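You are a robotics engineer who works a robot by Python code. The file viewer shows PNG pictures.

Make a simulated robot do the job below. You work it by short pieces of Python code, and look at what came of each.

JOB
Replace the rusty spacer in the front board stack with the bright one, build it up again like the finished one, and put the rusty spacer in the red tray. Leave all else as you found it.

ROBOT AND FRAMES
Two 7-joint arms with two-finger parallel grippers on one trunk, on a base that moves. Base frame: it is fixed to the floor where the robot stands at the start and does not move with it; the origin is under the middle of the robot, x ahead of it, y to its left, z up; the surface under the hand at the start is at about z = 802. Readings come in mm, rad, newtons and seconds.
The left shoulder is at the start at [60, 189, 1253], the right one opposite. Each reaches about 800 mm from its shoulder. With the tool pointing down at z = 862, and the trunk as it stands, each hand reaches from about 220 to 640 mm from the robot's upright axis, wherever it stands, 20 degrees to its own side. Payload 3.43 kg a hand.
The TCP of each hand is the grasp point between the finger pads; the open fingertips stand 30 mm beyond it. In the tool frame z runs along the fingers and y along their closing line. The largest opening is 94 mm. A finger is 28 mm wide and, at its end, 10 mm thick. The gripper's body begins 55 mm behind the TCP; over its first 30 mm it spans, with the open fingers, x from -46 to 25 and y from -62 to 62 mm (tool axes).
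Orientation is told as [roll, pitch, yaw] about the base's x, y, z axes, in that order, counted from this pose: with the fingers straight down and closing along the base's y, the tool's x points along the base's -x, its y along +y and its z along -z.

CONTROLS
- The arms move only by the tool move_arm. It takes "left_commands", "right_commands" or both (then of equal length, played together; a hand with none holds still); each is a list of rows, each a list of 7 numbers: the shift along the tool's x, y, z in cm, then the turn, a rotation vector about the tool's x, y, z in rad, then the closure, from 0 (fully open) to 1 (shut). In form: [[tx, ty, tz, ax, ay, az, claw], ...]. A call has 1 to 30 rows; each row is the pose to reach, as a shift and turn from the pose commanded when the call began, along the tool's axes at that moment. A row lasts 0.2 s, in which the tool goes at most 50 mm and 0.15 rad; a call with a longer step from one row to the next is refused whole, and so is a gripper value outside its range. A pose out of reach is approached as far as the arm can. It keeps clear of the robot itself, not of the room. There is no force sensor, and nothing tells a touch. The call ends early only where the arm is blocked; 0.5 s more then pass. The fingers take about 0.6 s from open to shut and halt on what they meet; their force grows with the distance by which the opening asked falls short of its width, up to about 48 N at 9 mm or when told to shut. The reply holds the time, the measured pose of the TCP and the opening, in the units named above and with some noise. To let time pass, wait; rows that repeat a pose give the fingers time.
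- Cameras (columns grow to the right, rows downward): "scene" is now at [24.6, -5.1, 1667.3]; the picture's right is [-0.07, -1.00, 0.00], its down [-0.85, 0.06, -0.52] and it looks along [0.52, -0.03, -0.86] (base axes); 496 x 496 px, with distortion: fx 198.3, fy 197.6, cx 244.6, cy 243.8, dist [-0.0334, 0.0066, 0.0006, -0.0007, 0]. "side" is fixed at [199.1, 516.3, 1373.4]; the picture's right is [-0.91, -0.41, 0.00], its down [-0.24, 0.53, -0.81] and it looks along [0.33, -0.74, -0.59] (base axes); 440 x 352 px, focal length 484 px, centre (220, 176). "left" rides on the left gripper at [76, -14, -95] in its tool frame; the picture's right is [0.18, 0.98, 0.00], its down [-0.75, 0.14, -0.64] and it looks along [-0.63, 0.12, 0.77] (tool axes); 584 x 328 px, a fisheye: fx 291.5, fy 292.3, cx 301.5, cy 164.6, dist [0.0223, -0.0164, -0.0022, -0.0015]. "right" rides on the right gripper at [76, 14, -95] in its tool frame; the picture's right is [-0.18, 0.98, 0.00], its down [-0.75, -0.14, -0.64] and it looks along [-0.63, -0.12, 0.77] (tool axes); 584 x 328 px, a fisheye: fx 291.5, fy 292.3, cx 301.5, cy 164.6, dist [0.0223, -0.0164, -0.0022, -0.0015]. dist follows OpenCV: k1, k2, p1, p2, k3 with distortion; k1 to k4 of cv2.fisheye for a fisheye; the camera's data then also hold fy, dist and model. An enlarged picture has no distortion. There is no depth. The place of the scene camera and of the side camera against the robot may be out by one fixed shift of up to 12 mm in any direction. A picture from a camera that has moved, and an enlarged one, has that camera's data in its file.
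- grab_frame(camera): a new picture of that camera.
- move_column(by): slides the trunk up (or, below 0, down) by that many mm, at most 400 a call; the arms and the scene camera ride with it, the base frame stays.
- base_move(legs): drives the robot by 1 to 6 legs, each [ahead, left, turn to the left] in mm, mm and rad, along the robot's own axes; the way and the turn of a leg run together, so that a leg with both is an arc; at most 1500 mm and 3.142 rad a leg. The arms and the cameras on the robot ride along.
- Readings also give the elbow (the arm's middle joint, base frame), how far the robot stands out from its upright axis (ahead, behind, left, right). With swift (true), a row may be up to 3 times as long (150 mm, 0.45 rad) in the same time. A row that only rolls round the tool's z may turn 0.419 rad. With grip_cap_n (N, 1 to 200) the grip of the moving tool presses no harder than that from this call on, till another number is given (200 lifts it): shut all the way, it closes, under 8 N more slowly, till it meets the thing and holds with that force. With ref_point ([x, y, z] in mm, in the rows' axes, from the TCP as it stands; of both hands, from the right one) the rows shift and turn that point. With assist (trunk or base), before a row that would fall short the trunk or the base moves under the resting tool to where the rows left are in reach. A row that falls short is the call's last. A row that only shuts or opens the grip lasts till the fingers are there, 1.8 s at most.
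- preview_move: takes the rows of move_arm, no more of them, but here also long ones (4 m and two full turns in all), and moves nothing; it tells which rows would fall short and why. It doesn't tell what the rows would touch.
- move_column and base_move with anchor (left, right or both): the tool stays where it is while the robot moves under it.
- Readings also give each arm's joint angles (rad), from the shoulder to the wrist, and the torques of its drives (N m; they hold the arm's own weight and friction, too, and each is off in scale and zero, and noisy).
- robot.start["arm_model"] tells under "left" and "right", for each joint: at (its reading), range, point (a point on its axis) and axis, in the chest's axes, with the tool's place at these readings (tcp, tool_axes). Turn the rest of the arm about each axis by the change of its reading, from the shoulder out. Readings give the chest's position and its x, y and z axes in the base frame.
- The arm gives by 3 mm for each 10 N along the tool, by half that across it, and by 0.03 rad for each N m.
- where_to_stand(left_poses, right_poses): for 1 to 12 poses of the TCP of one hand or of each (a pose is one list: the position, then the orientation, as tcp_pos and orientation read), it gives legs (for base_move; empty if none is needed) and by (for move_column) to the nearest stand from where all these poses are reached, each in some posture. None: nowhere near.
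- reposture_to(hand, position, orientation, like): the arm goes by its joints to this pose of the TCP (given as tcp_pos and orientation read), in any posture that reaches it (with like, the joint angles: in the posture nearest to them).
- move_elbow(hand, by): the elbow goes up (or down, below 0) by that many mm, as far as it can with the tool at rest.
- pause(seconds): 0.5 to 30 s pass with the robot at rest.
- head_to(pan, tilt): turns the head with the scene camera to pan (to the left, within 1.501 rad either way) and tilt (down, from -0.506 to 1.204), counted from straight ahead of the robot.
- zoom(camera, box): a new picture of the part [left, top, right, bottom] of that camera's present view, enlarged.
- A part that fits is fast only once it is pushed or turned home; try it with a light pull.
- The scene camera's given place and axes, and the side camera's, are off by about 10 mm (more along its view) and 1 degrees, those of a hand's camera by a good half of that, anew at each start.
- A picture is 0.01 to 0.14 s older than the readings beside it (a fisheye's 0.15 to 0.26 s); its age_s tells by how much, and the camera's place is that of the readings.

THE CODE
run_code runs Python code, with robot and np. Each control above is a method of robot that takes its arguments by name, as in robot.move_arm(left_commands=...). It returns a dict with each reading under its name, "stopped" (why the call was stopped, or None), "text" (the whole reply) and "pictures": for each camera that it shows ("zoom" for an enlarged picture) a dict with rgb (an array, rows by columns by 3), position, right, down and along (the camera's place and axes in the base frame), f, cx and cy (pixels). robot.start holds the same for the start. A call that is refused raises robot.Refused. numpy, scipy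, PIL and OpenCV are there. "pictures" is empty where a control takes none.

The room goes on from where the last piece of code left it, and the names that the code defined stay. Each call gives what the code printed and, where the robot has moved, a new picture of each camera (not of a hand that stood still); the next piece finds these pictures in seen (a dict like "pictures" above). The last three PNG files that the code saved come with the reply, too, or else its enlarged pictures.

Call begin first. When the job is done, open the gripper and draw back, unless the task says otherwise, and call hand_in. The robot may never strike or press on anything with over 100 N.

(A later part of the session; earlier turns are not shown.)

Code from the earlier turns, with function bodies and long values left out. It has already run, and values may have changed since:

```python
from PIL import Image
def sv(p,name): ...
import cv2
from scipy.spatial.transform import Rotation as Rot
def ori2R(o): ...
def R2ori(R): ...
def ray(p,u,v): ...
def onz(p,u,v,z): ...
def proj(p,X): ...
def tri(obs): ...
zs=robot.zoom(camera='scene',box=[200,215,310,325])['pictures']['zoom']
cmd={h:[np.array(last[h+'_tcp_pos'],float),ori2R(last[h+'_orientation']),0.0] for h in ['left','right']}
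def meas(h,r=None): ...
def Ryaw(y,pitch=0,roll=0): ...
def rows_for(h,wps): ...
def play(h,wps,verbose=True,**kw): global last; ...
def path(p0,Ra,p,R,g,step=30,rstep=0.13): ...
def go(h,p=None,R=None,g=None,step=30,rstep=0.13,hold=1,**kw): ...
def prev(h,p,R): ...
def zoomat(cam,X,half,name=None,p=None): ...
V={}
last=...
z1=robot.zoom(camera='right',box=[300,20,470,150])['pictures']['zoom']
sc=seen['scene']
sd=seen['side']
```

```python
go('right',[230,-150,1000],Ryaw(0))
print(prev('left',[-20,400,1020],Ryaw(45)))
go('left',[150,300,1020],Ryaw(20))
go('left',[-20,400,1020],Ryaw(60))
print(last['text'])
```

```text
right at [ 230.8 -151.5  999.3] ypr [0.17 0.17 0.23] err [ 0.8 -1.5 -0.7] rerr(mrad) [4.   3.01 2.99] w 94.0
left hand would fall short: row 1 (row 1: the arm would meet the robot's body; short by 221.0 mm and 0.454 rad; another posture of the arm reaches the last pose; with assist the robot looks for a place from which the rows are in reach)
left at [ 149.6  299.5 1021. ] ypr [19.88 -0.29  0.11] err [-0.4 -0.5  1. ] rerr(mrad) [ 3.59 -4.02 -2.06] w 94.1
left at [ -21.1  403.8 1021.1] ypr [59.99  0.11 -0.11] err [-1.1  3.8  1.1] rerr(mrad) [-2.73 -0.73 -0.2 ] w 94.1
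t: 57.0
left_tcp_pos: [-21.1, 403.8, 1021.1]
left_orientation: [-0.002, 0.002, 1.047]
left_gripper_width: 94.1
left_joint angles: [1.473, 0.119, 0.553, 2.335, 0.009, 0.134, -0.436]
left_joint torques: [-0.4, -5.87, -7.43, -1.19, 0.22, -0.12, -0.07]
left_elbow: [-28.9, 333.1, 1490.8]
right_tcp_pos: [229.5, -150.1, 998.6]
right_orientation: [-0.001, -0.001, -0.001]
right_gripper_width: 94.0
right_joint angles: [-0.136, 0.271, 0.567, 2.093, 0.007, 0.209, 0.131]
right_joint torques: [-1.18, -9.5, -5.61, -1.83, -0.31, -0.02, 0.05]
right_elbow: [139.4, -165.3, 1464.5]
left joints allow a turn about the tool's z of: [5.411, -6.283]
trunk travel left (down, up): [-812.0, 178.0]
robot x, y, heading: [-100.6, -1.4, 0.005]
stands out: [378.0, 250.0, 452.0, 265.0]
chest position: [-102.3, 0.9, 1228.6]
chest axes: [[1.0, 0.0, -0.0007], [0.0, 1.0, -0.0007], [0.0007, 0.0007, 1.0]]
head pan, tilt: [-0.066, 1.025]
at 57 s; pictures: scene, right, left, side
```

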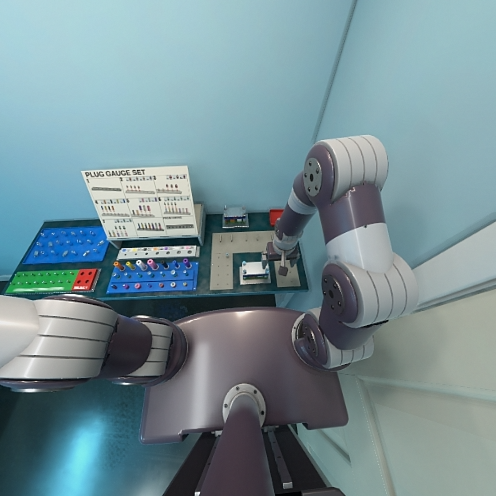

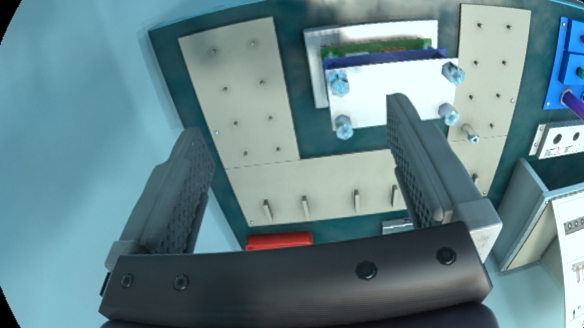

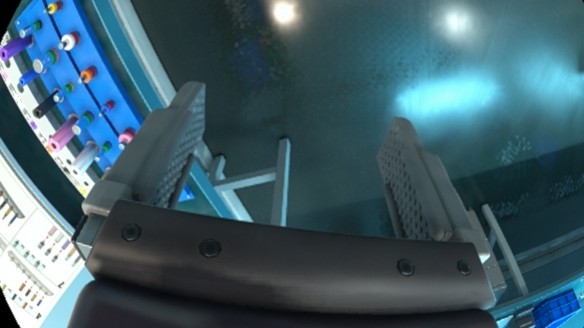

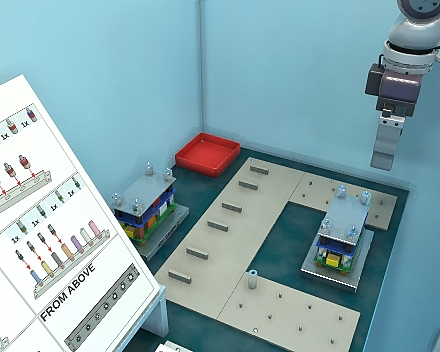

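```python
V['sc0']=seen['scene']; V['sd0']=seen['side']
V['z_near0']=zoomat('side',[258,-72,870],55)
V['z_far0']=zoomat('side',[575,0,860],45)
r=robot.base_move(legs=[[190,50,0]]); print(r['stopped'])
last=robot.pause(seconds=2); print(last['text'])
for h in cmd: cmd[h][0],cmd[h][1]=meas(h)
for p,y in [([600,50,980],0),([600,-50,900],0),([600,50,920],60),([600,50,920],-60),([575,0,1000],90),([575,0,1000],-90),([363,43,850],0),([363,43,850],90),([363,-190,850],0),([570,-230,900],0),([470,50,850],90),([470,-190,850],90),([400,0,850],0)]:
    print(p,y,prev('right',p,Ryaw(y)))
```

```text
None
t: 60.4
left_tcp_pos: [169.9, 454.5, 1021.1]
left_orientation: [-0.001, 0.002, 1.046]
left_gripper_width: 94.1
left_joint angles: [1.475, 0.119, 0.553, 2.337, 0.002, 0.134, -0.429]
left_joint torques: [-0.02, -5.54, -7.87, -1.42, 0.18, -0.04, -0.05]
left_elbow: [164.0, 384.3, 1491.1]
right_tcp_pos: [421.5, -100.5, 999.9]
right_orientation: [0.002, 0.0, -0.002]
right_gripper_width: 94.0
right_joint angles: [-0.136, 0.271, 0.567, 2.093, 0.005, 0.208, 0.131]
right_joint torques: [-1.04, -9.87, -5.75, -1.55, -0.24, -0.03, 0.07]
right_elbow: [329.8, -116.1, 1463.9]
trunk travel left (down, up): [-802.0, 188.0]
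robot x, y, heading: [91.3, 49.9, -0.001]
stands out: [378.0, 257.0, 452.0, 262.0]
chest position: [88.4, 51.7, 1230.0]
chest axes: [[1.0, -0.0009, -0.0004], [0.0009, 1.0, -0.0008], [0.0004, 0.0008, 1.0]]
head pan, tilt: [-0.066, 1.025]
[600, 50, 980] 0 every row is in reach
[600, -50, 900] 0 every row is in reach
[600, 50, 920] 60 every row is in reach
[600, 50, 920] -60 every row is in reach
[575, 0, 1000] 90 every row is in reach
[575, 0, 1000] -90 every row is in reach
[363, 43, 850] 0 every row is in reach
[363, 43, 850] 90 every row is in reach
[363, -190, 850] 0 every row is in reach
[570, -230, 900] 0 every row is in reach
[470, 50, 850] 90 every row is in reach
[470, -190, 850] 90 every row is in reach
[400, 0, 850] 0 every row is in reach
at 60 s; pictures: scene, right, left, side, 092_zoom.png, 094_zoom.png
```

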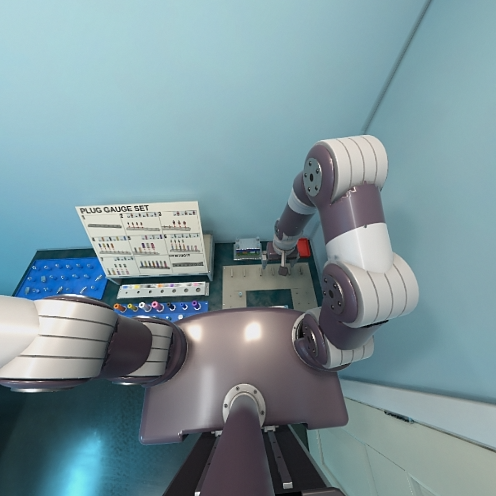

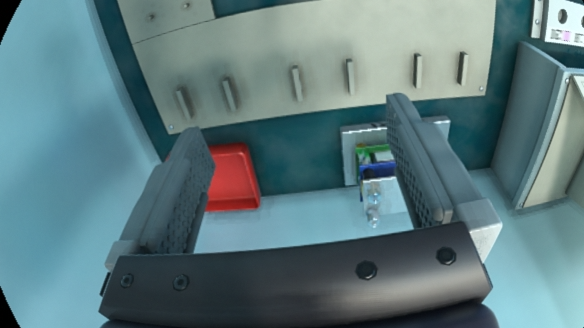

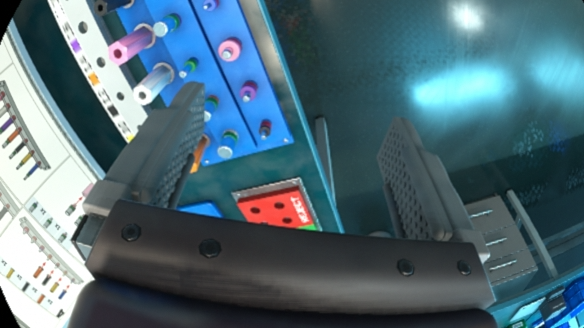

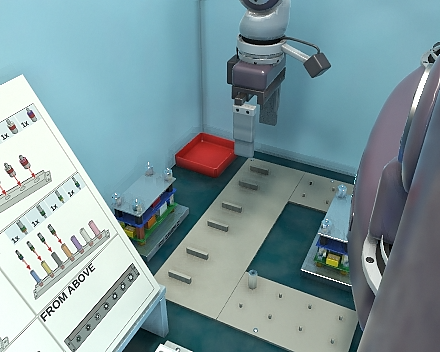

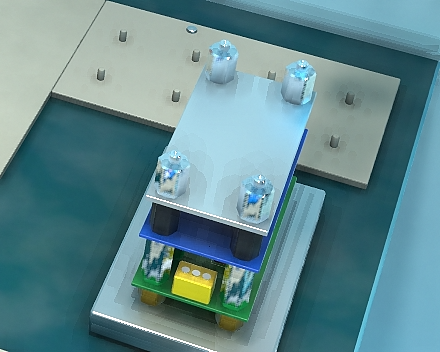

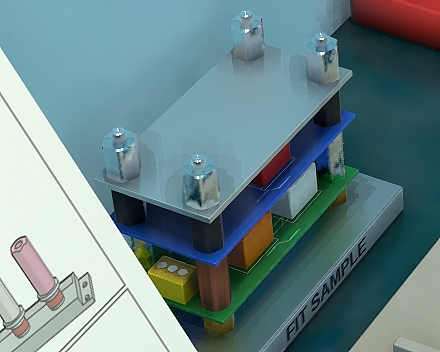

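```python
sc=seen['scene']; sd=seen['side']
z=robot.zoom(camera='side',box=[170,60,260,150])['pictures']['zoom']; sv(z,'a.png'); V['cornerS']=z
z=robot.zoom(camera='scene',box=[285,190,345,260])['pictures']['zoom']; sv(z,'b.png'); V['cornerC']=z
def snap(cam='right',settle=0.6):
    global last
    last=robot.pause(seconds=settle)
    p=robot.grab_frame(camera=cam)['pictures'][cam]
    p['tcp']=meas('right'); return p
def zat(p,X,half=48,cam='right'):
    z=zoomat(cam,X,half,p=p); z['tcp']=p['tcp']; return z
go('right',[545,0,1010],Ryaw(0))
p=snap(); z=zat(p,[575,0,910],85); sv(z,'c.png'); V['t0']=z; V['t0f']=p
```

```text
right at [ 545.1   -2.1 1009.3] ypr [-0.11  0.    0.11] err [ 0.1 -2.1 -0.7] rerr(mrad) [ 2. -0. -2.] w 94.0
at 63 s; pictures: scene, right, side, a.png, b.png, c.png
```

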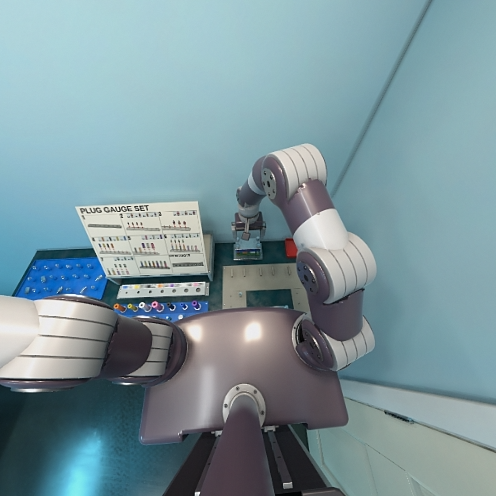

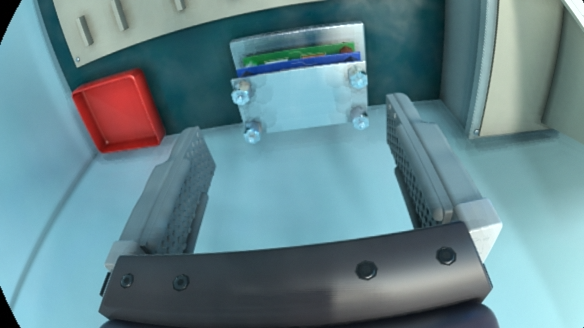

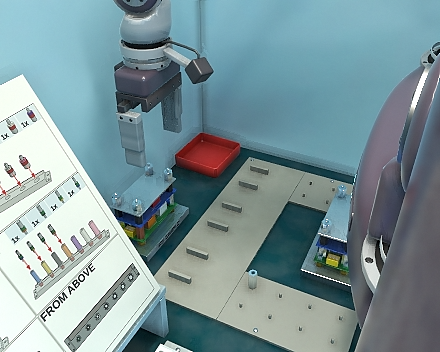

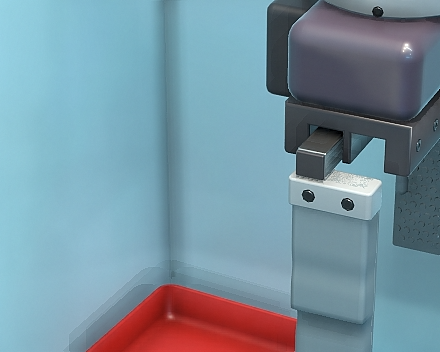

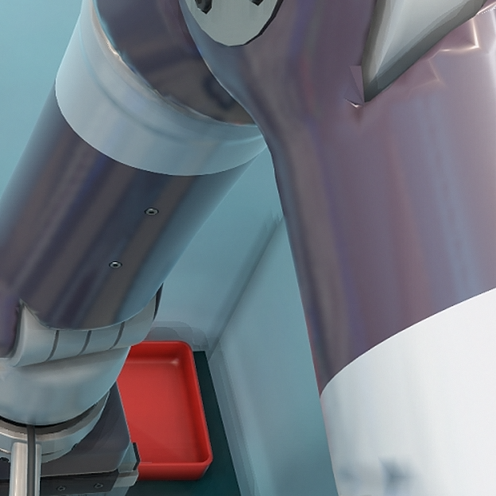

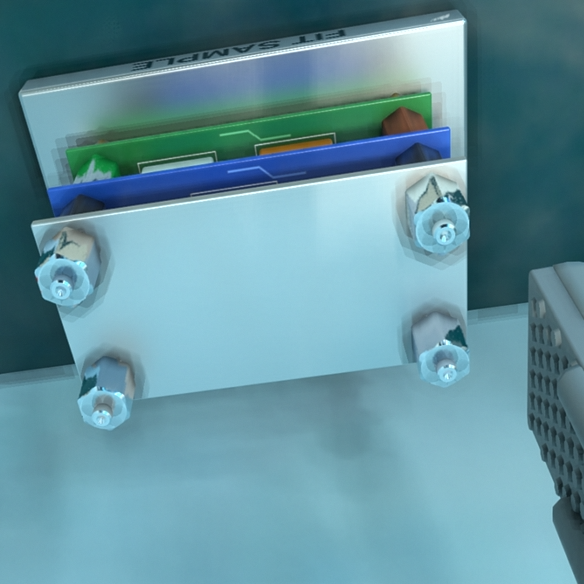

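```python
def vline(obs):
    A=[];b=[]
    for p,u,v in obs:
        o,d=ray(p,u,v); n=np.array([-d[1],d[0]]); n/=np.linalg.norm(n); A.append(n); b.append(n@o[:2])
    A=np.array(A);b=np.array(b); x=np.linalg.lstsq(A,b,rcond=None)[0]; return x,A@x-b
sc=seen['scene']
print(vline([(V['cornerS'],166,50),(V['cornerS'],170,240),(sc,431,2),(sc,335,190),(V['cornerC'],215,345),(V['t0f'],40,240),(V['t0f'],12,305)]))
print('table rear edge',onz(V['t0'],0,375,802),onz(V['t0'],75,366,802),onz(V['t0'],470,311,802),onz(V['t0'],525,304,802))
print('wall shade',onz(V['t0'],0,385,802),onz(V['t0'],470,320,802))
print([onz(V['t0'],u,v,912) for u,v in [(62,291),(444,235),(447,374),(102,418)]])
print([onz(V['t0'],u,v,817) for u,v in [(20,92),(466,18)]])
```

```text
(array([ 620.22, -314.43]), array([ 2.56,  2.21, -1.84, -1.22,  2.82, -1.5 , -3.07]))
table rear edge [ 638.48 -123.07  802.  ] [640.02 -92.57 802.  ] [644.5   60.83 802.  ] [645.37  81.12 802.  ]
wall shade [ 642.93 -124.79  802.  ] [648.34  60.69 802.  ]
[array([557.59, -50.74, 912.  ]), array([560.35,  38.33, 912.  ]), array([597.49,  37.06, 912.  ]), array([594.34, -52.23, 912.  ])]
[array([535.45, -73.27, 817.  ]), array([540.14,  60.74, 817.  ])]
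at 63 s; pictures: none, as the robot has not moved
```

```python
RODS={'NR':[557.6,-50.7,912],'NL':[560.4,38.3,912],'FL':[597.5,37.1,912],'FR':[594.3,-52.2,912]}
CAL=[]
def calview(pos,R,pts=RODS,half=30):
    go('right',pos,R,verbose=False)
    p=snap(settle=1.0); d={'p':p,'z':{}}
    for k,X in pts.items():
        u,v=proj(p,np.array(X,float))[0]
        if 10<u<574 and 10<v<240: d['z'][k]=zat(p,X,half)
    CAL.append(d); return d
calview([545,0,1010],Ryaw(0))
calview([560,-5,985],Ryaw(0))
calview([555,-20,1010],Ryaw(45))
calview([555,-20,1010],Ryaw(90))
calview([555,0,1010],Ryaw(-45))
calview([555,5,1010],Ryaw(-90))
go('right',[545,0,1010],Ryaw(0))
def sheet(items,name,cell=146,crop=60,ncol=8):
    from PIL import ImageDraw
    n=len(items); nr=(n+ncol-1)//ncol
    im=Image.new('RGB',(cell*min(n,ncol),cell*nr))
    for i,(lab,z,uv) in enumerate(items):
        u,v=uv
        c=Image.fromarray(z['rgb']).transform((cell,cell),Image.EXTENT,(u+.5-crop,v+.5-crop,u+.5+crop,v+.5+crop),Image.BICUBIC)
        d=ImageDraw.Draw(c); d.text((2,2),lab,fill=(255,0,0))
        m=cell/2-.5
        for a,b in [((m-14,m),(m-6,m)),((m+6,m),(m+14,m)),((m,m-14),(m,m-6)),((m,m+6),(m,m+14))]: d.line([a,b],fill=(255,0,0))
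        im.paste(c,((i%ncol)*cell,(i//ncol)*cell))
    im.save(name)
items=[(f'{i}{k}',z,proj(z,np.array(RODS[k],float))[0]) for i,d in enumerate(CAL) for k,z in d['z'].items()]
sheet(items[:12],'a.png',cell=240,crop=120,ncol=4); sheet(items[12:],'b.png',cell=240,crop=120,ncol=4)
print(len(items),[round(z['f']) for _,z,_ in items])
```

```text
right at [ 544.4   -1.3 1010.3] ypr [ 0.11  0.   -0.34] err [-0.6 -1.3  0.3] rerr(mrad) [-6.   -0.01  2.  ] w 94.0
24 [2179, 2179, 2179, 2179, 2179, 2179, 2179, 2179, 2179, 2179, 2179, 2179, 2179, 2179, 2179, 2179, 2179, 2179, 2179, 2179, 2179, 2179, 2179, 2179]
at 83 s; pictures: scene, side, a.png, b.png
```

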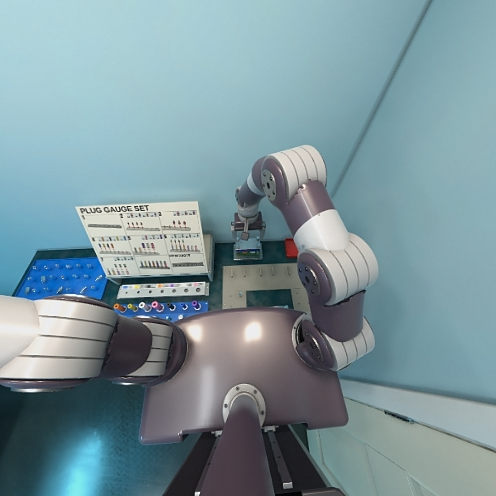

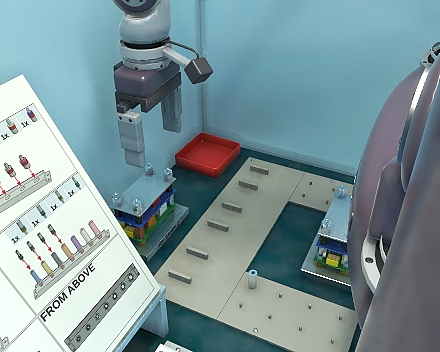

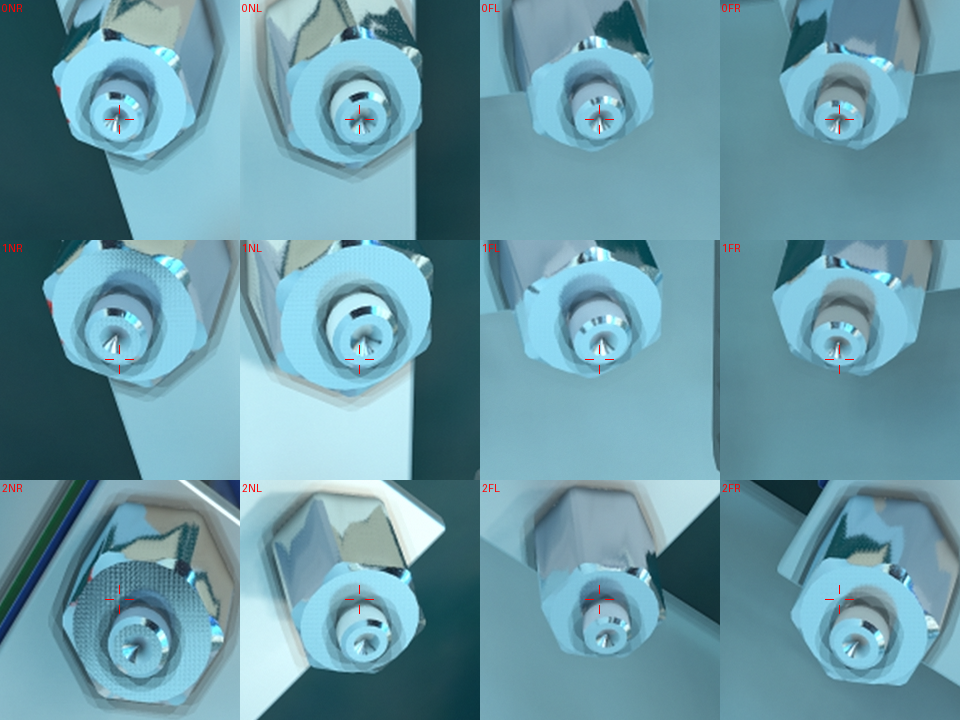

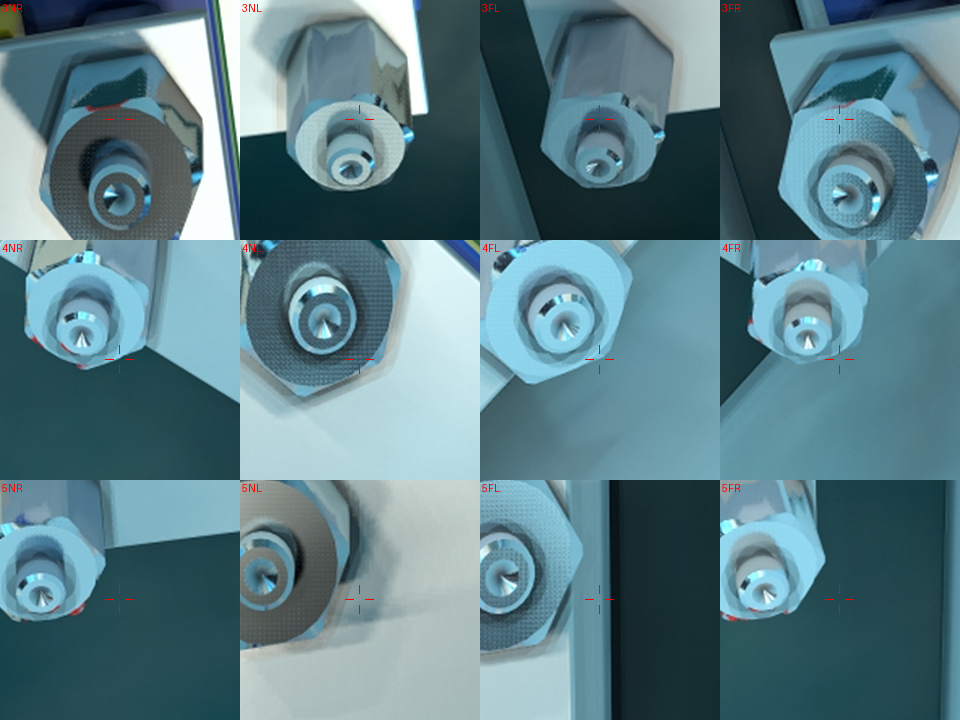

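```python
from scipy.optimize import least_squares
pk=[(115,117),(363,118),(600,118),(839,118),(114,340),(366,342),(602,341),(837,344),(131,648),(364,642),(607,635),(854,645),
(115,195),(349,168),(597,166),(845,195),(81,333),(323,319),(566,324),(808,337),(41,595),(262,577),(506,577),(766,594)]
OBS=[]
for (lab,z,uv),(a,b) in zip(items,pk):
    OBS.append([lab,lab[1:],z,uv+np.array([a%240-119.5,b%240-119.5])])
HE=np.zeros(6)
def fix(p,he=None):
    he=HE if he is None else he
    if 'raw' in p: p=p['raw']
    A=np.stack([p['right'],p['down'],p['along']],1)
    U,_,Vt=np.linalg.svd(A); A=U@Vt
    q=dict(p); q['position']=np.array(p['position'])+A@he[:3]; B=A@Rot.from_rotvec(he[3:]).as_matrix()
    q['right'],q['down'],q['along']=B.T; q['raw']=p
    return q
def ba(OBS,pts):
    names=list(pts)
    def res(x):
        he=x[:6]; r=[]
        for lab,k,z,uv in OBS:
            X=x[6+3*names.index(k):9+3*names.index(k)]; q=fix(z,he)
            dist=np.linalg.norm(X-q['position'])
            r+=list((proj(q,X)[0]-uv)*dist/z['f'])
        return np.array(r+list(he[:3]/5*0.15)+list(he[3:]/0.01*0.15))
    x0=np.r_[np.zeros(6),np.concatenate([pts[k] for k in names])]
    s=least_squares(res,x0,x_scale=np.r_[1,1,1,.005,.005,.005,np.ones(len(x0)-6)])
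    r=s.fun[:-6].reshape(-1,2)
    return s.x[:6],{k:s.x[6+3*i:9+3*i] for i,k in enumerate(names)},r
HE,RP,r=ba(OBS,RODS); print(HE[:3],HE[3:]*1000,RP,np.sqrt((r**2).mean())); print(r.T)
n0=len(CAL)
calview([560,-5,1000],Ryaw(0,-20),RP)
calview([530,-5,985],Ryaw(0,-25),RP)
calview([550,-35,1000],Ryaw(0,0,20),RP)
calview([550,25,1000],Ryaw(0,0,-20),RP)
go('right',[545,0,1010],Ryaw(0))
items2=[(f'{i}{k}',z,proj(fix(z),RP[k])[0]) for i,d in enumerate(CAL) if i>=n0 for k,z in d['z'].items()]
sheet(items2,'a.png',cell=240,crop=60,ncol=4)
print([(l,uv) for l,_,uv in items2])
```

```text
[ 2.25 -3.9   2.16] [ 19.07  22.5  -44.73] {'NR': array([556.76, -47.36, 900.87]), 'NL': array([555.54,  44.6 , 900.28]), 'FL': array([593.66,  45.15, 899.66]), 'FR': array([594.7 , -46.75, 900.52])} 0.4314088198866849
[[-0.08 -0.17  0.07 -0.16  0.42 -0.25  0.04  0.45  0.25  0.07 -0.13  0.31 -0.43 -0.22 -0.35 -0.27  0.02 -0.04  0.03  0.08  0.44  0.24 -0.44  0.18]
 [-0.86 -0.66 -0.48 -0.48  0.2   0.33  0.65  0.36 -0.83 -0.46 -0.49 -1.07  0.62  0.81  0.26  0.49  0.76  0.18  0.21  0.77  0.19 -0.19 -0.2  -0.04]]
right at [546.2 -49.2 995.4] ypr [-0.17 -0.06 31.51] err [  1.2 -49.2 -14.6] rerr(mrad) [550.    -1.8   -2.65] w 94.0
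[('6NR', array([280.26, 374.08])), ('6NL', array([262.21, 331.12])), ('6FL', array([238.09, 426.07])), ('6FR', array([258.39, 364.83])), ('7NR', array([261.05, 369.96])), ('7NL', array([240.65, 435.25])), ('7FL', array([237.39, 417.94])), ('7FR', array([243.83, 361.54])), ('8NR', array([247.28, 359.32])), ('8NL', array([242.14, 412.11])), ('8FL', array([236.14, 399.58])), ('8FR', array([230.08, 357.77])), ('9NR', array([249.15, 361.46])), ('9NL', array([243.26, 415.71])), ('9FL', array([232.79, 404.36])), ('9FR', array([230.  , 357.38]))]
at 94 s; pictures: scene, right, side, a.png
```

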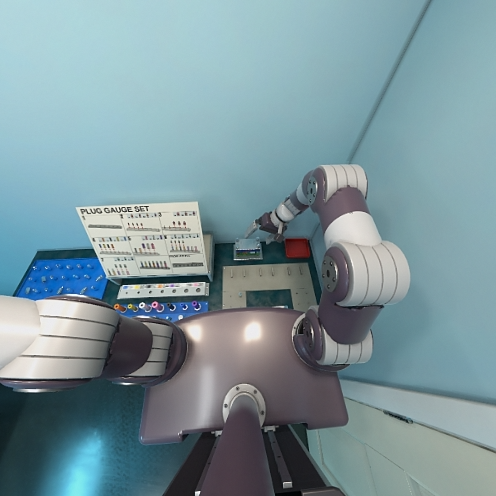

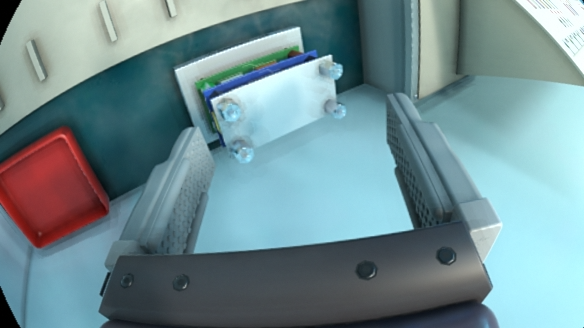

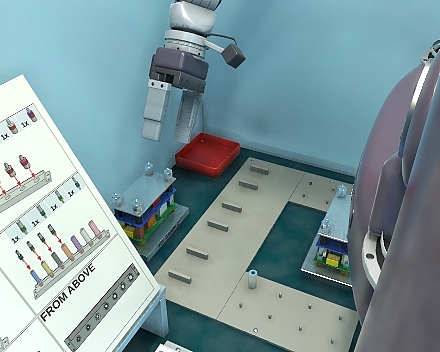

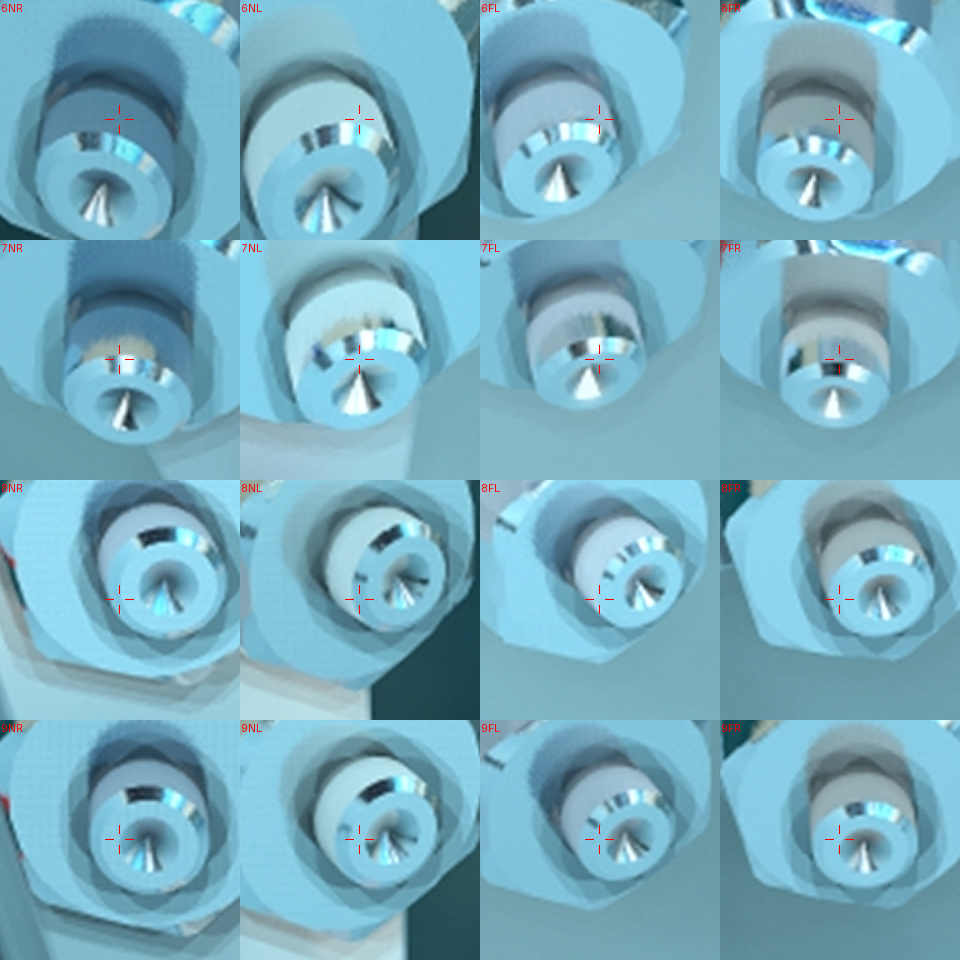

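```python
for d in CAL: print(d['p']['tcp'][0],np.degrees(R2ori(d['p']['tcp'][1])))
def play(h,wps,verbose=True,tol=7,rtol=0.04,**kw):
    global last
    for i in range(0,len(wps),30):
        ch=wps[i:i+30]
        rows=[[float(x) for x in r] for r in rows_for(h,ch)]
        r=robot.move_arm(**{h+'_commands':rows},**kw)
        last=r
        cmd[h]=[np.array(ch[-1][0],float),ch[-1][1],ch[-1][2]]
        p,R=meas(h); e=p-cmd[h][0]; er=Rot.from_matrix(R@cmd[h][1].T).as_rotvec()
        if r['stopped'] or 'short' in r['text'] or np.linalg.norm(e)>tol or np.linalg.norm(er)>rtol:
            print('PROBLEM',r['stopped'],e,er); print(r['text'])
            if r['stopped'] or 'short' in r['text']: cmd[h]=[p,R,ch[-1][2]]
            raise RuntimeError('stopped')
    if verbose: print(h,'at',p,'ypr',np.degrees(R2ori(R))[::-1],'err',e,'rerr',er*1000,'w',r[h+'_gripper_width'])
    return r
last=robot.pause(seconds=0.5); cmd['right'][0],cmd['right'][1]=meas('right')
print(last['text'])
pk=[(104,183),(325,186),(559,164),(815,169),(129,391),(360,373),(587,366),(833,387),(164,581),(399,575),(641,579),(878,588),(149,835),(386,829),(628,831),(865,841)]
for (lab,z,uv),(a,b) in zip(items2,pk):
    OBS.append([lab,lab[1:],z,uv+np.array([a%240-119.5,b%240-119.5])/2])
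HE,RP,r=ba(OBS,RODS); print(HE[:3],HE[3:]*1000,RP,np.sqrt((r**2).mean())); print(r.T)
go('right',[530,-30,1010],Ryaw(0))
```

```text
[ 545.1   -2.2 1009.4] [ 0.11  0.   -0.11]
[558.8  -6.  984.5] [ 0.11  0.   -0.11]
[ 556.9  -21.1 1009.3] [-0.06  0.11 44.98]
[ 556.2  -19.6 1009.7] [-0.06  0.23 90.13]
[ 554.7   -0.7 1011.7] [ -0.4   -0.06 -44.75]
[ 555.     6.1 1009.3] [  0.06   0.   -90.01]
[ 559.2   -4.8 1000.7] [ -0.06 -20.17   0.06]
[530.5  -6.7 985.2] [ -0.11 -24.98   0.06]
[ 550.2  -36.  1001.1] [19.88  0.06  0.17]
[ 549.4  -22.6 1000.7] [11.57 -0.29  0.17]
t: 94.2
left_tcp_pos: [170.7, 453.0, 1020.2]
left_orientation: [-0.001, 0.002, 1.046]
left_gripper_width: 94.1
left_joint angles: [1.475, 0.101, 0.593, 2.311, 0.002, 0.136, -0.429]
left_joint torques: [0.16, -5.49, -7.79, -1.32, 0.19, -0.02, -0.05]
left_elbow: [162.8, 381.8, 1490.0]
right_tcp_pos: [546.3, -49.3, 995.4]
right_orientation: [0.547, 0.0, -0.002]
right_gripper_width: 94.0
right_joint angles: [0.047, 0.428, 0.866, 1.312, -2.288, -0.763, 2.398]
right_joint torques: [-1.17, -13.31, -8.11, -3.18, 0.04, -0.45, 0.06]
right_elbow: [374.1, -150.1, 1387.6]
trunk travel left (down, up): [-802.0, 188.0]
robot x, y, heading: [91.3, 49.9, -0.003]
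stands out: [511.0, 257.0, 451.0, 268.0]
chest position: [90.1, 51.0, 1232.1]
chest axes: [[1.0, -0.0009, -0.0008], [0.0009, 1.0, -0.0006], [0.0008, 0.0006, 1.0]]
head pan, tilt: [-0.066, 1.025]
[ 4.08 -0.65 -4.09] [ 16.53   6.56 -18.5 ] {'NR': array([555.45, -47.73, 905.23]), 'NL': array([556.99,  45.53, 904.81]), 'FL': array([595.56,  44.82, 904.33]), 'FR': array([593.84, -48.39, 905.07])} 0.4919406810193973
[[ 0.21  0.23  0.37 -0.    0.48 -0.26 -0.06  0.36  0.22  0.19 -0.05  0.12 -0.13  0.12 -0.   -0.04 -0.02 -0.05 -0.07 -0.06  0.41  0.1  -0.53  0.12  0.27  0.11
   0.48  0.45 -0.07 -0.56 -0.12  0.32 -0.29 -0.25 -0.49 -0.28 -0.28 -0.16 -0.42 -0.33]
 [-0.95 -0.89 -0.72 -0.52  0.15  0.15  0.41  0.3  -1.21 -0.9  -0.89 -1.4   0.6   0.79  0.33  0.45  0.6  -0.09  0.01  0.67 -0.25 -0.68 -0.58 -0.37 -0.22 -0.49
  -0.32 -0.09  0.76  0.99  0.91  0.59  0.53  0.88  0.9   0.49  0.01  0.18  0.21 -0.13]]
PROBLEM None [ 2.5 -5.3 -4.2] [ 0.15 -0.    0.  ]
t: 95.6
left_tcp_pos: [170.4, 452.9, 1019.7]
left_orientation: [-0.001, 0.002, 1.046]
left_gripper_width: 94.1
left_joint angles: [1.475, 0.03, 0.785, 2.192, 0.002, 0.136, -0.429]
left_joint torques: [0.17, -5.12, -8.34, -1.35, 0.17, -0.02, -0.05]
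left_elbow: [163.3, 381.5, 1488.2]
right_tcp_pos: [532.5, -35.3, 1005.8]
right_orientation: [0.15, -0.004, 0.001]
right_gripper_width: 94.0
right_joint angles: [-0.185, 0.562, 0.454, 1.665, -2.798, -0.454, 3.018]
right_joint torques: [-1.07, -13.08, -7.16, -2.75, -0.26, -0.18, 0.05]
right_elbow: [381.3, -92.9, 1437.9]
right hand out of reach, approached as far as the arm can: row 5 (row 5: joint 7 at its end (1 is at the shoulder); short by 8.0 mm and 0.14 rad)
right joints allow a turn about the tool's z of: [0.0, -5.934]
trunk travel left (down, up): [-802.0, 188.0]
robot x, y, heading: [91.3, 49.9, -0.001]
stands out: [490.0, 257.0, 451.0, 264.0]
chest position: [89.3, 50.6, 1247.4]
chest axes: [[1.0, -0.0008, -0.0006], [0.0008, 1.0, -0.0009], [0.0006, 0.0009, 1.0]]
head pan, tilt: [-0.066, 1.025]
Traceback (most recent call last):
  File "code21", line 24, in <module>
    go('right',[530,-30,1010],Ryaw(0))
    ~~^^^^^^^^^^^^^^^^^^^^^^^^^^^^^^^^
  File "code5", line 35, in go
    return play(h,w,**kw)
  File "code21", line 15, in play
    raise RuntimeError('stopped')
RuntimeError: stopped
at 96 s; pictures: scene, right, side
```

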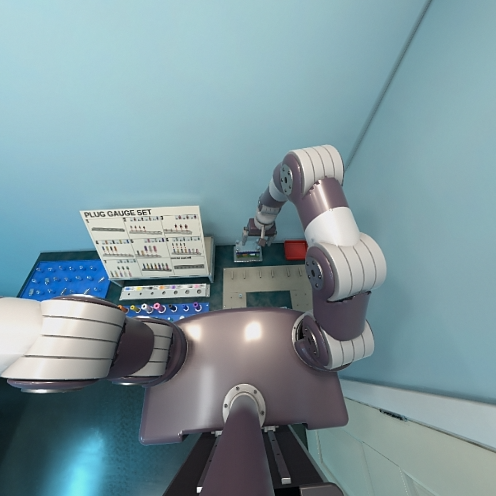

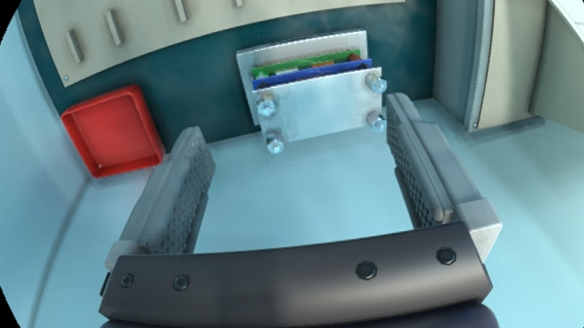

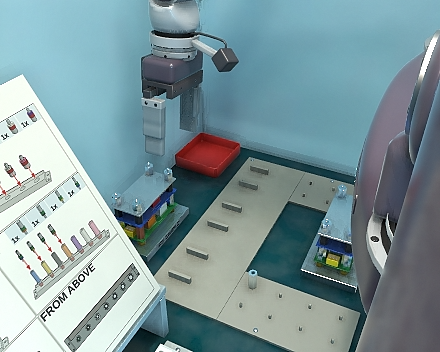

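```python
Rn=Rot.from_euler('z',0.6).as_matrix()@cmd['right'][1]
print(prev('right',[450,-70,1050],Rn))
go('right',[450,-70,1050],Rn); print(last['right_joint angles'])
```

```text
every row is in reach
right at [ 453.8  -71.3 1048.1] ypr [34.26  0.    8.37] err [ 3.8 -1.3 -1.9] rerr [-5.56  1.05 -3.01] w 94.0
[-0.126, 0.288, 0.515, 1.925, -2.862, -0.496, 2.417]
at 97 s; pictures: scene, right, side
```

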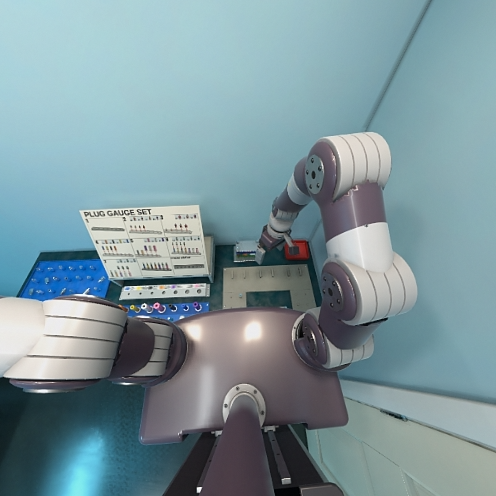

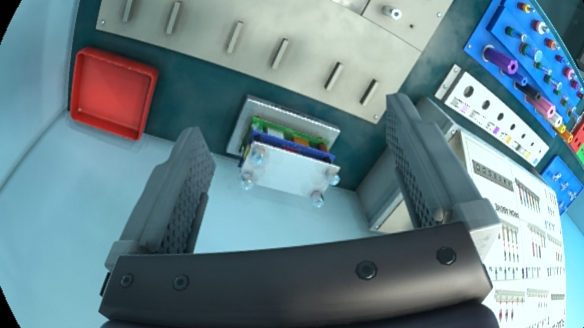

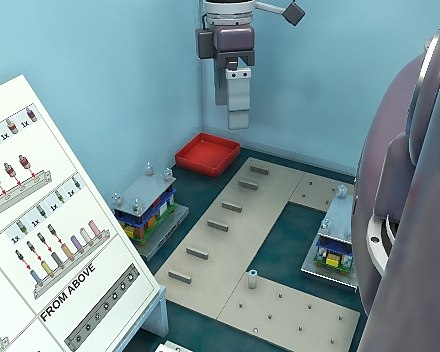

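```python
r=robot.reposture_to(hand='right',position=[420,-70,1040],orientation=[0,0,0],like=[-0.14,0.3,0.5,2.05,0,0.28,0.14]); print(r['text'])
last=robot.pause(seconds=1); cmd['right'][0],cmd['right'][1]=np.array([420,-70,1040.]),Ryaw(0); print(meas('right')[0])
```

```text
t: 100.4
left_tcp_pos: [170.3, 453.3, 1020.1]
left_orientation: [-0.001, 0.002, 1.046]
left_gripper_width: 94.1
left_joint angles: [1.475, 0.007, 0.853, 2.145, 0.002, 0.136, -0.429]
left_joint torques: [0.28, -5.22, -8.48, -1.33, 0.13, -0.02, -0.05]
left_elbow: [160.9, 383.2, 1490.9]
right_tcp_pos: [419.0, -70.9, 1041.5]
right_orientation: [-0.005, 0.0, 0.003]
right_gripper_width: 94.0
right_joint angles: [-0.248, 0.258, 0.508, 2.115, -0.009, 0.26, 0.253]
right_joint torques: [-0.64, -9.38, -5.85, -2.3, -0.17, 0.04, -0.02]
right_elbow: [320.8, -93.5, 1497.0]
trunk travel left (down, up): [-820.0, 170.0]
robot x, y, heading: [91.3, 49.9, -0.001]
stands out: [378.0, 257.0, 452.0, 267.0]
chest position: [90.1, 51.2, 1252.9]
chest axes: [[1.0, -0.0009, -0.0005], [0.0009, 1.0, -0.0009], [0.0005, 0.0009, 1.0]]
head pan, tilt: [-0.066, 1.025]
[ 419.3  -71.  1041.6]
at 101 s; pictures: scene, right, side
```

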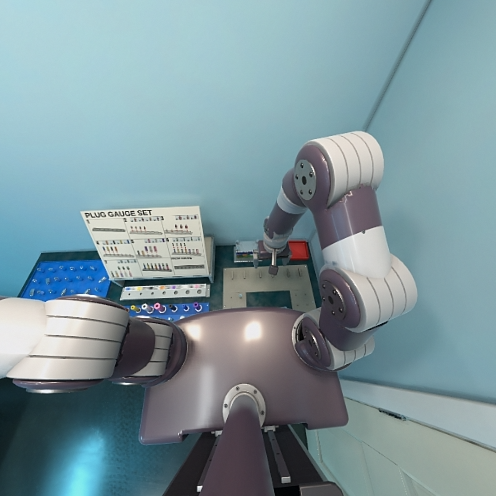

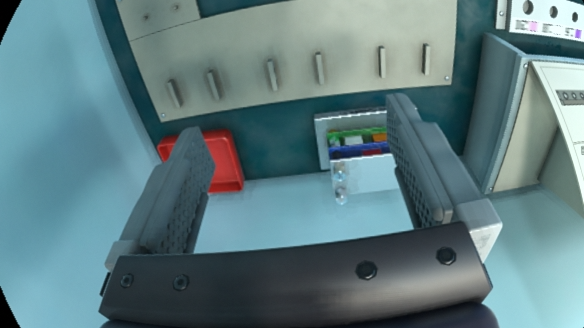

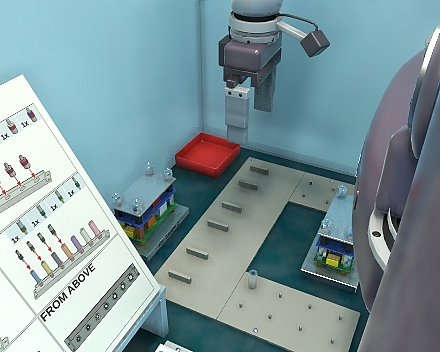

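```python
SP=np.array([363,43,830.])
go('right',[400,45,960],Ryaw(0))
T=[]
for d in [(0,0,40),(30,0,0),(-20,0,0),(0,30,0),(0,-30,0),(0,0,-15)]:
    go('right',np.array([385,45,905])+d,verbose=False); go('right',[385,45,905],verbose=False)
    p=snap(settle=1.0); z=robot.zoom(camera='right',box=[270,10,360,100])['pictures']['zoom']; z['tcp']=p['tcp']; T.append(z)
    print(d,p['tcp'][0],R2ori(p['tcp'][1])*1000, p['tcp'][1].T@(z['position']-p['tcp'][0]), last['right_joint angles'])
sv(T[0],'a.png')
```

```text
right at [396.1  46.4 959.9] ypr [ 0.17  0.06 -0.4 ] err [-3.9  1.4 -0.1] rerr [-7.    0.99  3.  ] w 94.0
(0, 0, 40) [384.2  43.4 905.6] [-2.  1.  4.] [ 77.03  15.02 -93.45] [-0.658, 0.639, 0.696, 1.789, -0.059, 0.019, 0.714]
(30, 0, 0) [383.9  45.2 906.4] [-2.  1.  4.] [ 75.74  14.91 -94.95] [-0.663, 0.614, 0.723, 1.77, -0.037, 0.035, 0.696]
(-20, 0, 0) [386.3  43.9 904. ] [-2. -1.  2.] [ 77.28  14.36 -95.21] [-0.656, 0.609, 0.74, 1.756, -0.049, 0.037, 0.702]
(0, 30, 0) [384.8  42.5 904.6] [-2. -1.  2.] [ 75.97  17.16 -95.51] [-0.658, 0.602, 0.742, 1.759, -0.049, 0.038, 0.703]
(0, -30, 0) [385.8  40.9 907.2] [-2. -1.  2.] [ 75.88  14.86 -94.81] [-0.648, 0.518, 0.843, 1.702, -0.023, 0.077, 0.667]
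(0, 0, -15) [384.6  42.2 904. ] [-4. -1.  4.] [ 76.54  15.02 -95.74] [-0.654, 0.525, 0.846, 1.695, -0.028, 0.075, 0.679]
at 119 s; pictures: scene, right, side, a.png
```

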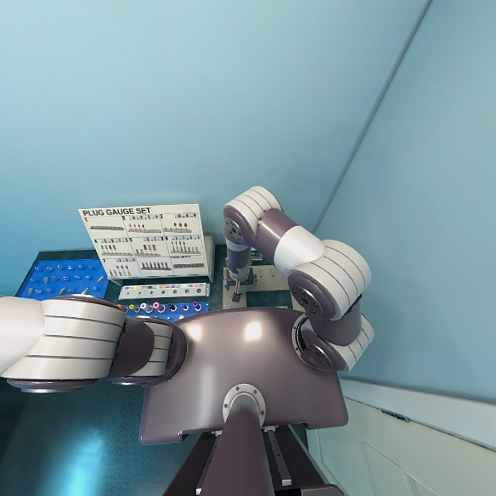

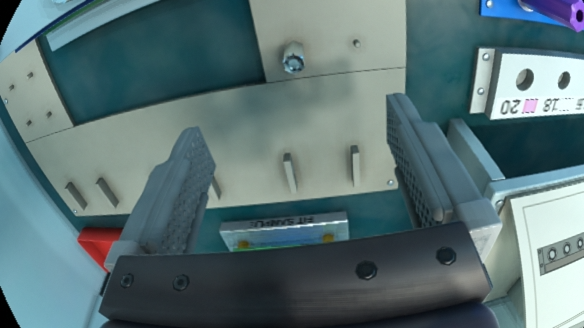

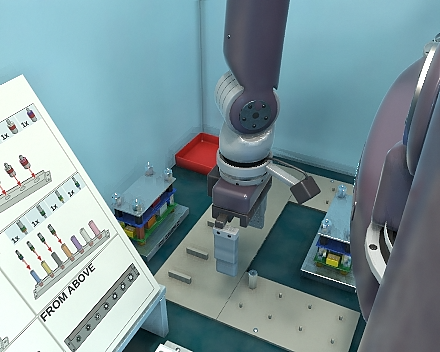

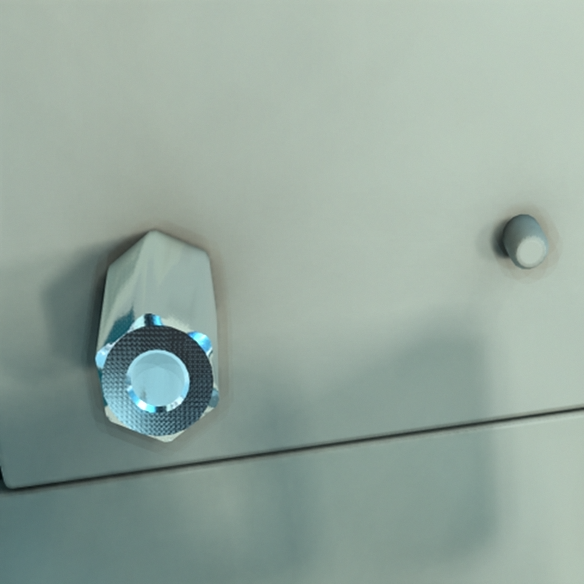

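```python
def track(ref,uv,z,half=40):
    u,v=int(uv[0]),int(uv[1])
    t=cv2.cvtColor(ref['rgb'],cv2.COLOR_RGB2GRAY)[v-half:v+half,u-half:u+half]
    m=cv2.matchTemplate(cv2.cvtColor(z['rgb'],cv2.COLOR_RGB2GRAY),t,cv2.TM_CCOEFF_NORMED)
    _,s,_,(a,b)=cv2.minMaxLoc(m)
    da=(m[b,a+1]-m[b,a-1])/(2*(2*m[b,a]-m[b,a+1]-m[b,a-1])); db=(m[b+1,a]-m[b-1,a])/(2*(2*m[b,a]-m[b+1,a]-m[b-1,a]))
    return np.array([a+half+da+uv[0]-u,b+half+db+uv[1]-v]),s
MOUNT=np.array([76,14,-95.])
A=[];B=[];C=[]
for z in T:
    uv,s=track(T[0],(158,383),z,60); uv2,s2=track(T[0],(528,245),z,40)
    X=onz(z,*uv,828)
    q=dict(z); q['position']=z['tcp'][0]+z['tcp'][1]@MOUNT; X2=onz(q,*uv,828)
    print(uv,uv2,round(s,2),'campos',z['position'],'fromcam',X[:2],'fromtcp',X2[:2], z['along']*1000)
    A.append(X);B.append(X2)
print(np.std(A,0),np.std(B,0))
```

```text
[158. 383.] [528. 245.] 1.0 campos [307.2  58.3 999.1] fromcam [369.53  40.82] fromtcp [371.13  39.65] [ 631.  -118.5 -766.7]
[139.31 386.37] [509.26 248.54] 0.92 campos [ 308.2   60.  1001.4] fromcam [371.8   40.32] fromtcp [371.56  39.4 ] [ 632.8 -117.5 -765.4]
[156.26 375.93] [528.85 237.78] 0.95 campos [308.9  58.3 999.1] fromcam [370.66  40.67] fromtcp [371.86  40.33] [ 631.8 -119.4 -765.8]
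[157.68 375.44] [527.5  238.23] 0.95 campos [ 308.7   59.7 1000. ] fromcam [370.95  42.02] fromtcp [370.75  38.91] [ 632.5 -120.3 -765.2]
Traceback (most recent call last):
  File "code25", line 12, in <module>
    uv,s=track(T[0],(158,383),z,60); uv2,s2=track(T[0],(528,245),z,40)
                                            ~~~~~^^^^^^^^^^^^^^^^^^^^^
  File "code25", line 7, in track
    da=(m[b,a+1]-m[b,a-1])/(2*(2*m[b,a]-m[b,a+1]-m[b,a-1])); db=(m[b+1,a]-m[b-1,a])/(2*(2*m[b,a]-m[b+1,a]-m[b-1,a]))
        ~^^^^^^^
IndexError: index 505 is out of bounds for axis 1 with size 505
at 119 s; pictures: none, as the robot has not moved
```

```python
def zz(): return robot.zoom(camera='right',box=[250,10,340,100])['pictures']['zoom']
ref=zz(); uv0,_=track(T[0],(158,383),ref,60); print(uv0)
def rel(z):
    uv,s=track(ref,uv0,z,60)
    return -(onz(ref,*uv,828)-onz(ref,*uv0,828))[:2]
base=np.array([385,45,905.]); out=[]
for d in [(0,0,0),(0,0,0),(0.5,0,0),(1,0,0),(1.5,0,0),(2,0,0),(1.5,0,0),(1,0,0),(0,0,0),(0,.5,0),(0,1,0),(0,1.5,0),(0,2,0),(0,3,0),(0,2.5,0),(0,2,0),(0,1,0),(0,0,0),(0,-1,0),(0,-2,0),(0,0,0)]:
    go('right',base+d,verbose=False,hold=2); last=robot.pause(seconds=0.5)
    print(d,rel(zz()),'read',meas('right')[0]-base,last['chest position'],last['right_joint angles'])
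```

```text
[290.6  374.16]
(0, 0, 0) [0.03 0.02] read [-0.4 -2.8 -1. ] [89.3, 51.7, 1242.1] [-0.654, 0.525, 0.846, 1.695, -0.028, 0.075, 0.679]
(0, 0, 0) [0.04 0.02] read [-0.4 -2.8 -1. ] [89.3, 51.7, 1242.1] [-0.654, 0.525, 0.846, 1.695, -0.028, 0.075, 0.679]
(0.5, 0, 0) [1.03 0.7 ] read [ 0.1 -1.1  0.4] [89.3, 51.8, 1242.1] [-0.654, 0.524, 0.845, 1.695, -0.026, 0.079, 0.677]
(1, 0, 0) [1.02 0.68] read [ 0.1 -1.1  0.4] [89.3, 51.7, 1242.1] [-0.654, 0.524, 0.845, 1.695, -0.026, 0.079, 0.677]
(1.5, 0, 0) [1.81 1.88] read [ 2.  -0.6 -0.4] [89.3, 51.8, 1242.1] [-0.656, 0.525, 0.841, 1.691, -0.024, 0.082, 0.677]
(2, 0, 0) [2.95 1.67] read [2.6 0.1 0.5] [89.3, 51.7, 1242.1] [-0.654, 0.529, 0.84, 1.688, -0.024, 0.084, 0.675]
(1.5, 0, 0) [1.5  1.63] read [-0.1  0.3 -0.1] [89.3, 51.7, 1242.1] [-0.656, 0.527, 0.843, 1.691, -0.023, 0.08, 0.675]
(1, 0, 0) [0.94 1.55] read [0.7 0.2 0.8] [89.3, 51.7, 1242.1] [-0.658, 0.525, 0.843, 1.693, -0.023, 0.08, 0.677]
(0, 0, 0) [0.02 1.57] read [ 0.7 -0.8  0.3] [89.3, 51.7, 1242.1] [-0.658, 0.525, 0.845, 1.695, -0.023, 0.077, 0.679]
(0, 0.5, 0) [0.54 2.45] read [0.4 0.5 0.8] [89.3, 51.8, 1242.1] [-0.66, 0.525, 0.843, 1.693, -0.023, 0.08, 0.679]
(0, 1, 0) [0.53 2.45] read [0.4 0.5 0.8] [89.3, 51.7, 1242.1] [-0.66, 0.525, 0.843, 1.693, -0.023, 0.08, 0.679]
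(0, 1.5, 0) [0.53 2.45] read [0.4 0.5 0.8] [89.3, 51.7, 1242.1] [-0.66, 0.525, 0.843, 1.693, -0.023, 0.08, 0.679]
(0, 2, 0) [-0.91  3.49] read [-0.9  1.2 -0.1] [89.3, 51.8, 1242.1] [-0.665, 0.524, 0.843, 1.695, -0.023, 0.079, 0.684]
(0, 3, 0) [-0.75  4.47] read [-0.3  3.1  0.7] [89.3, 51.8, 1242.1] [-0.667, 0.527, 0.843, 1.691, -0.023, 0.08, 0.686]
(0, 2.5, 0) [-0.29  4.3 ] read [0.  2.9 1.2] [89.3, 51.8, 1242.1] [-0.667, 0.525, 0.843, 1.691, -0.023, 0.082, 0.686]
(0, 2, 0) [-0.29  4.29] read [0.  2.9 1.2] [89.3, 51.8, 1242.1] [-0.667, 0.525, 0.843, 1.691, -0.023, 0.082, 0.686]
(0, 1, 0) [-0.25  3.16] read [-1.4  0.6  1.6] [89.3, 51.7, 1242.1] [-0.663, 0.527, 0.843, 1.691, -0.024, 0.079, 0.684]
(0, 0, 0) [0.08 1.36] read [ 0.8 -1.  -0.1] [89.3, 51.7, 1242.1] [-0.658, 0.525, 0.845, 1.693, -0.026, 0.077, 0.681]
(0, -1, 0) [0.49 0.19] read [ 0.3 -2.3  1. ] [89.3, 51.7, 1242.1] [-0.654, 0.524, 0.845, 1.696, -0.028, 0.077, 0.679]
(0, -2, 0) [-0.55 -0.88] read [-0.4 -3.5  0.4] [89.3, 51.7, 1242.1] [-0.653, 0.524, 0.848, 1.698, -0.028, 0.072, 0.677]
(0, 0, 0) [0.12 1.07] read [-0.7 -2.6 -0.2] [89.3, 51.8, 1242.1] [-0.658, 0.524, 0.845, 1.695, -0.024, 0.077, 0.679]
at 144 s; pictures: scene, side, 290_zoom.png, 293_zoom.png, 296_zoom.png
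```

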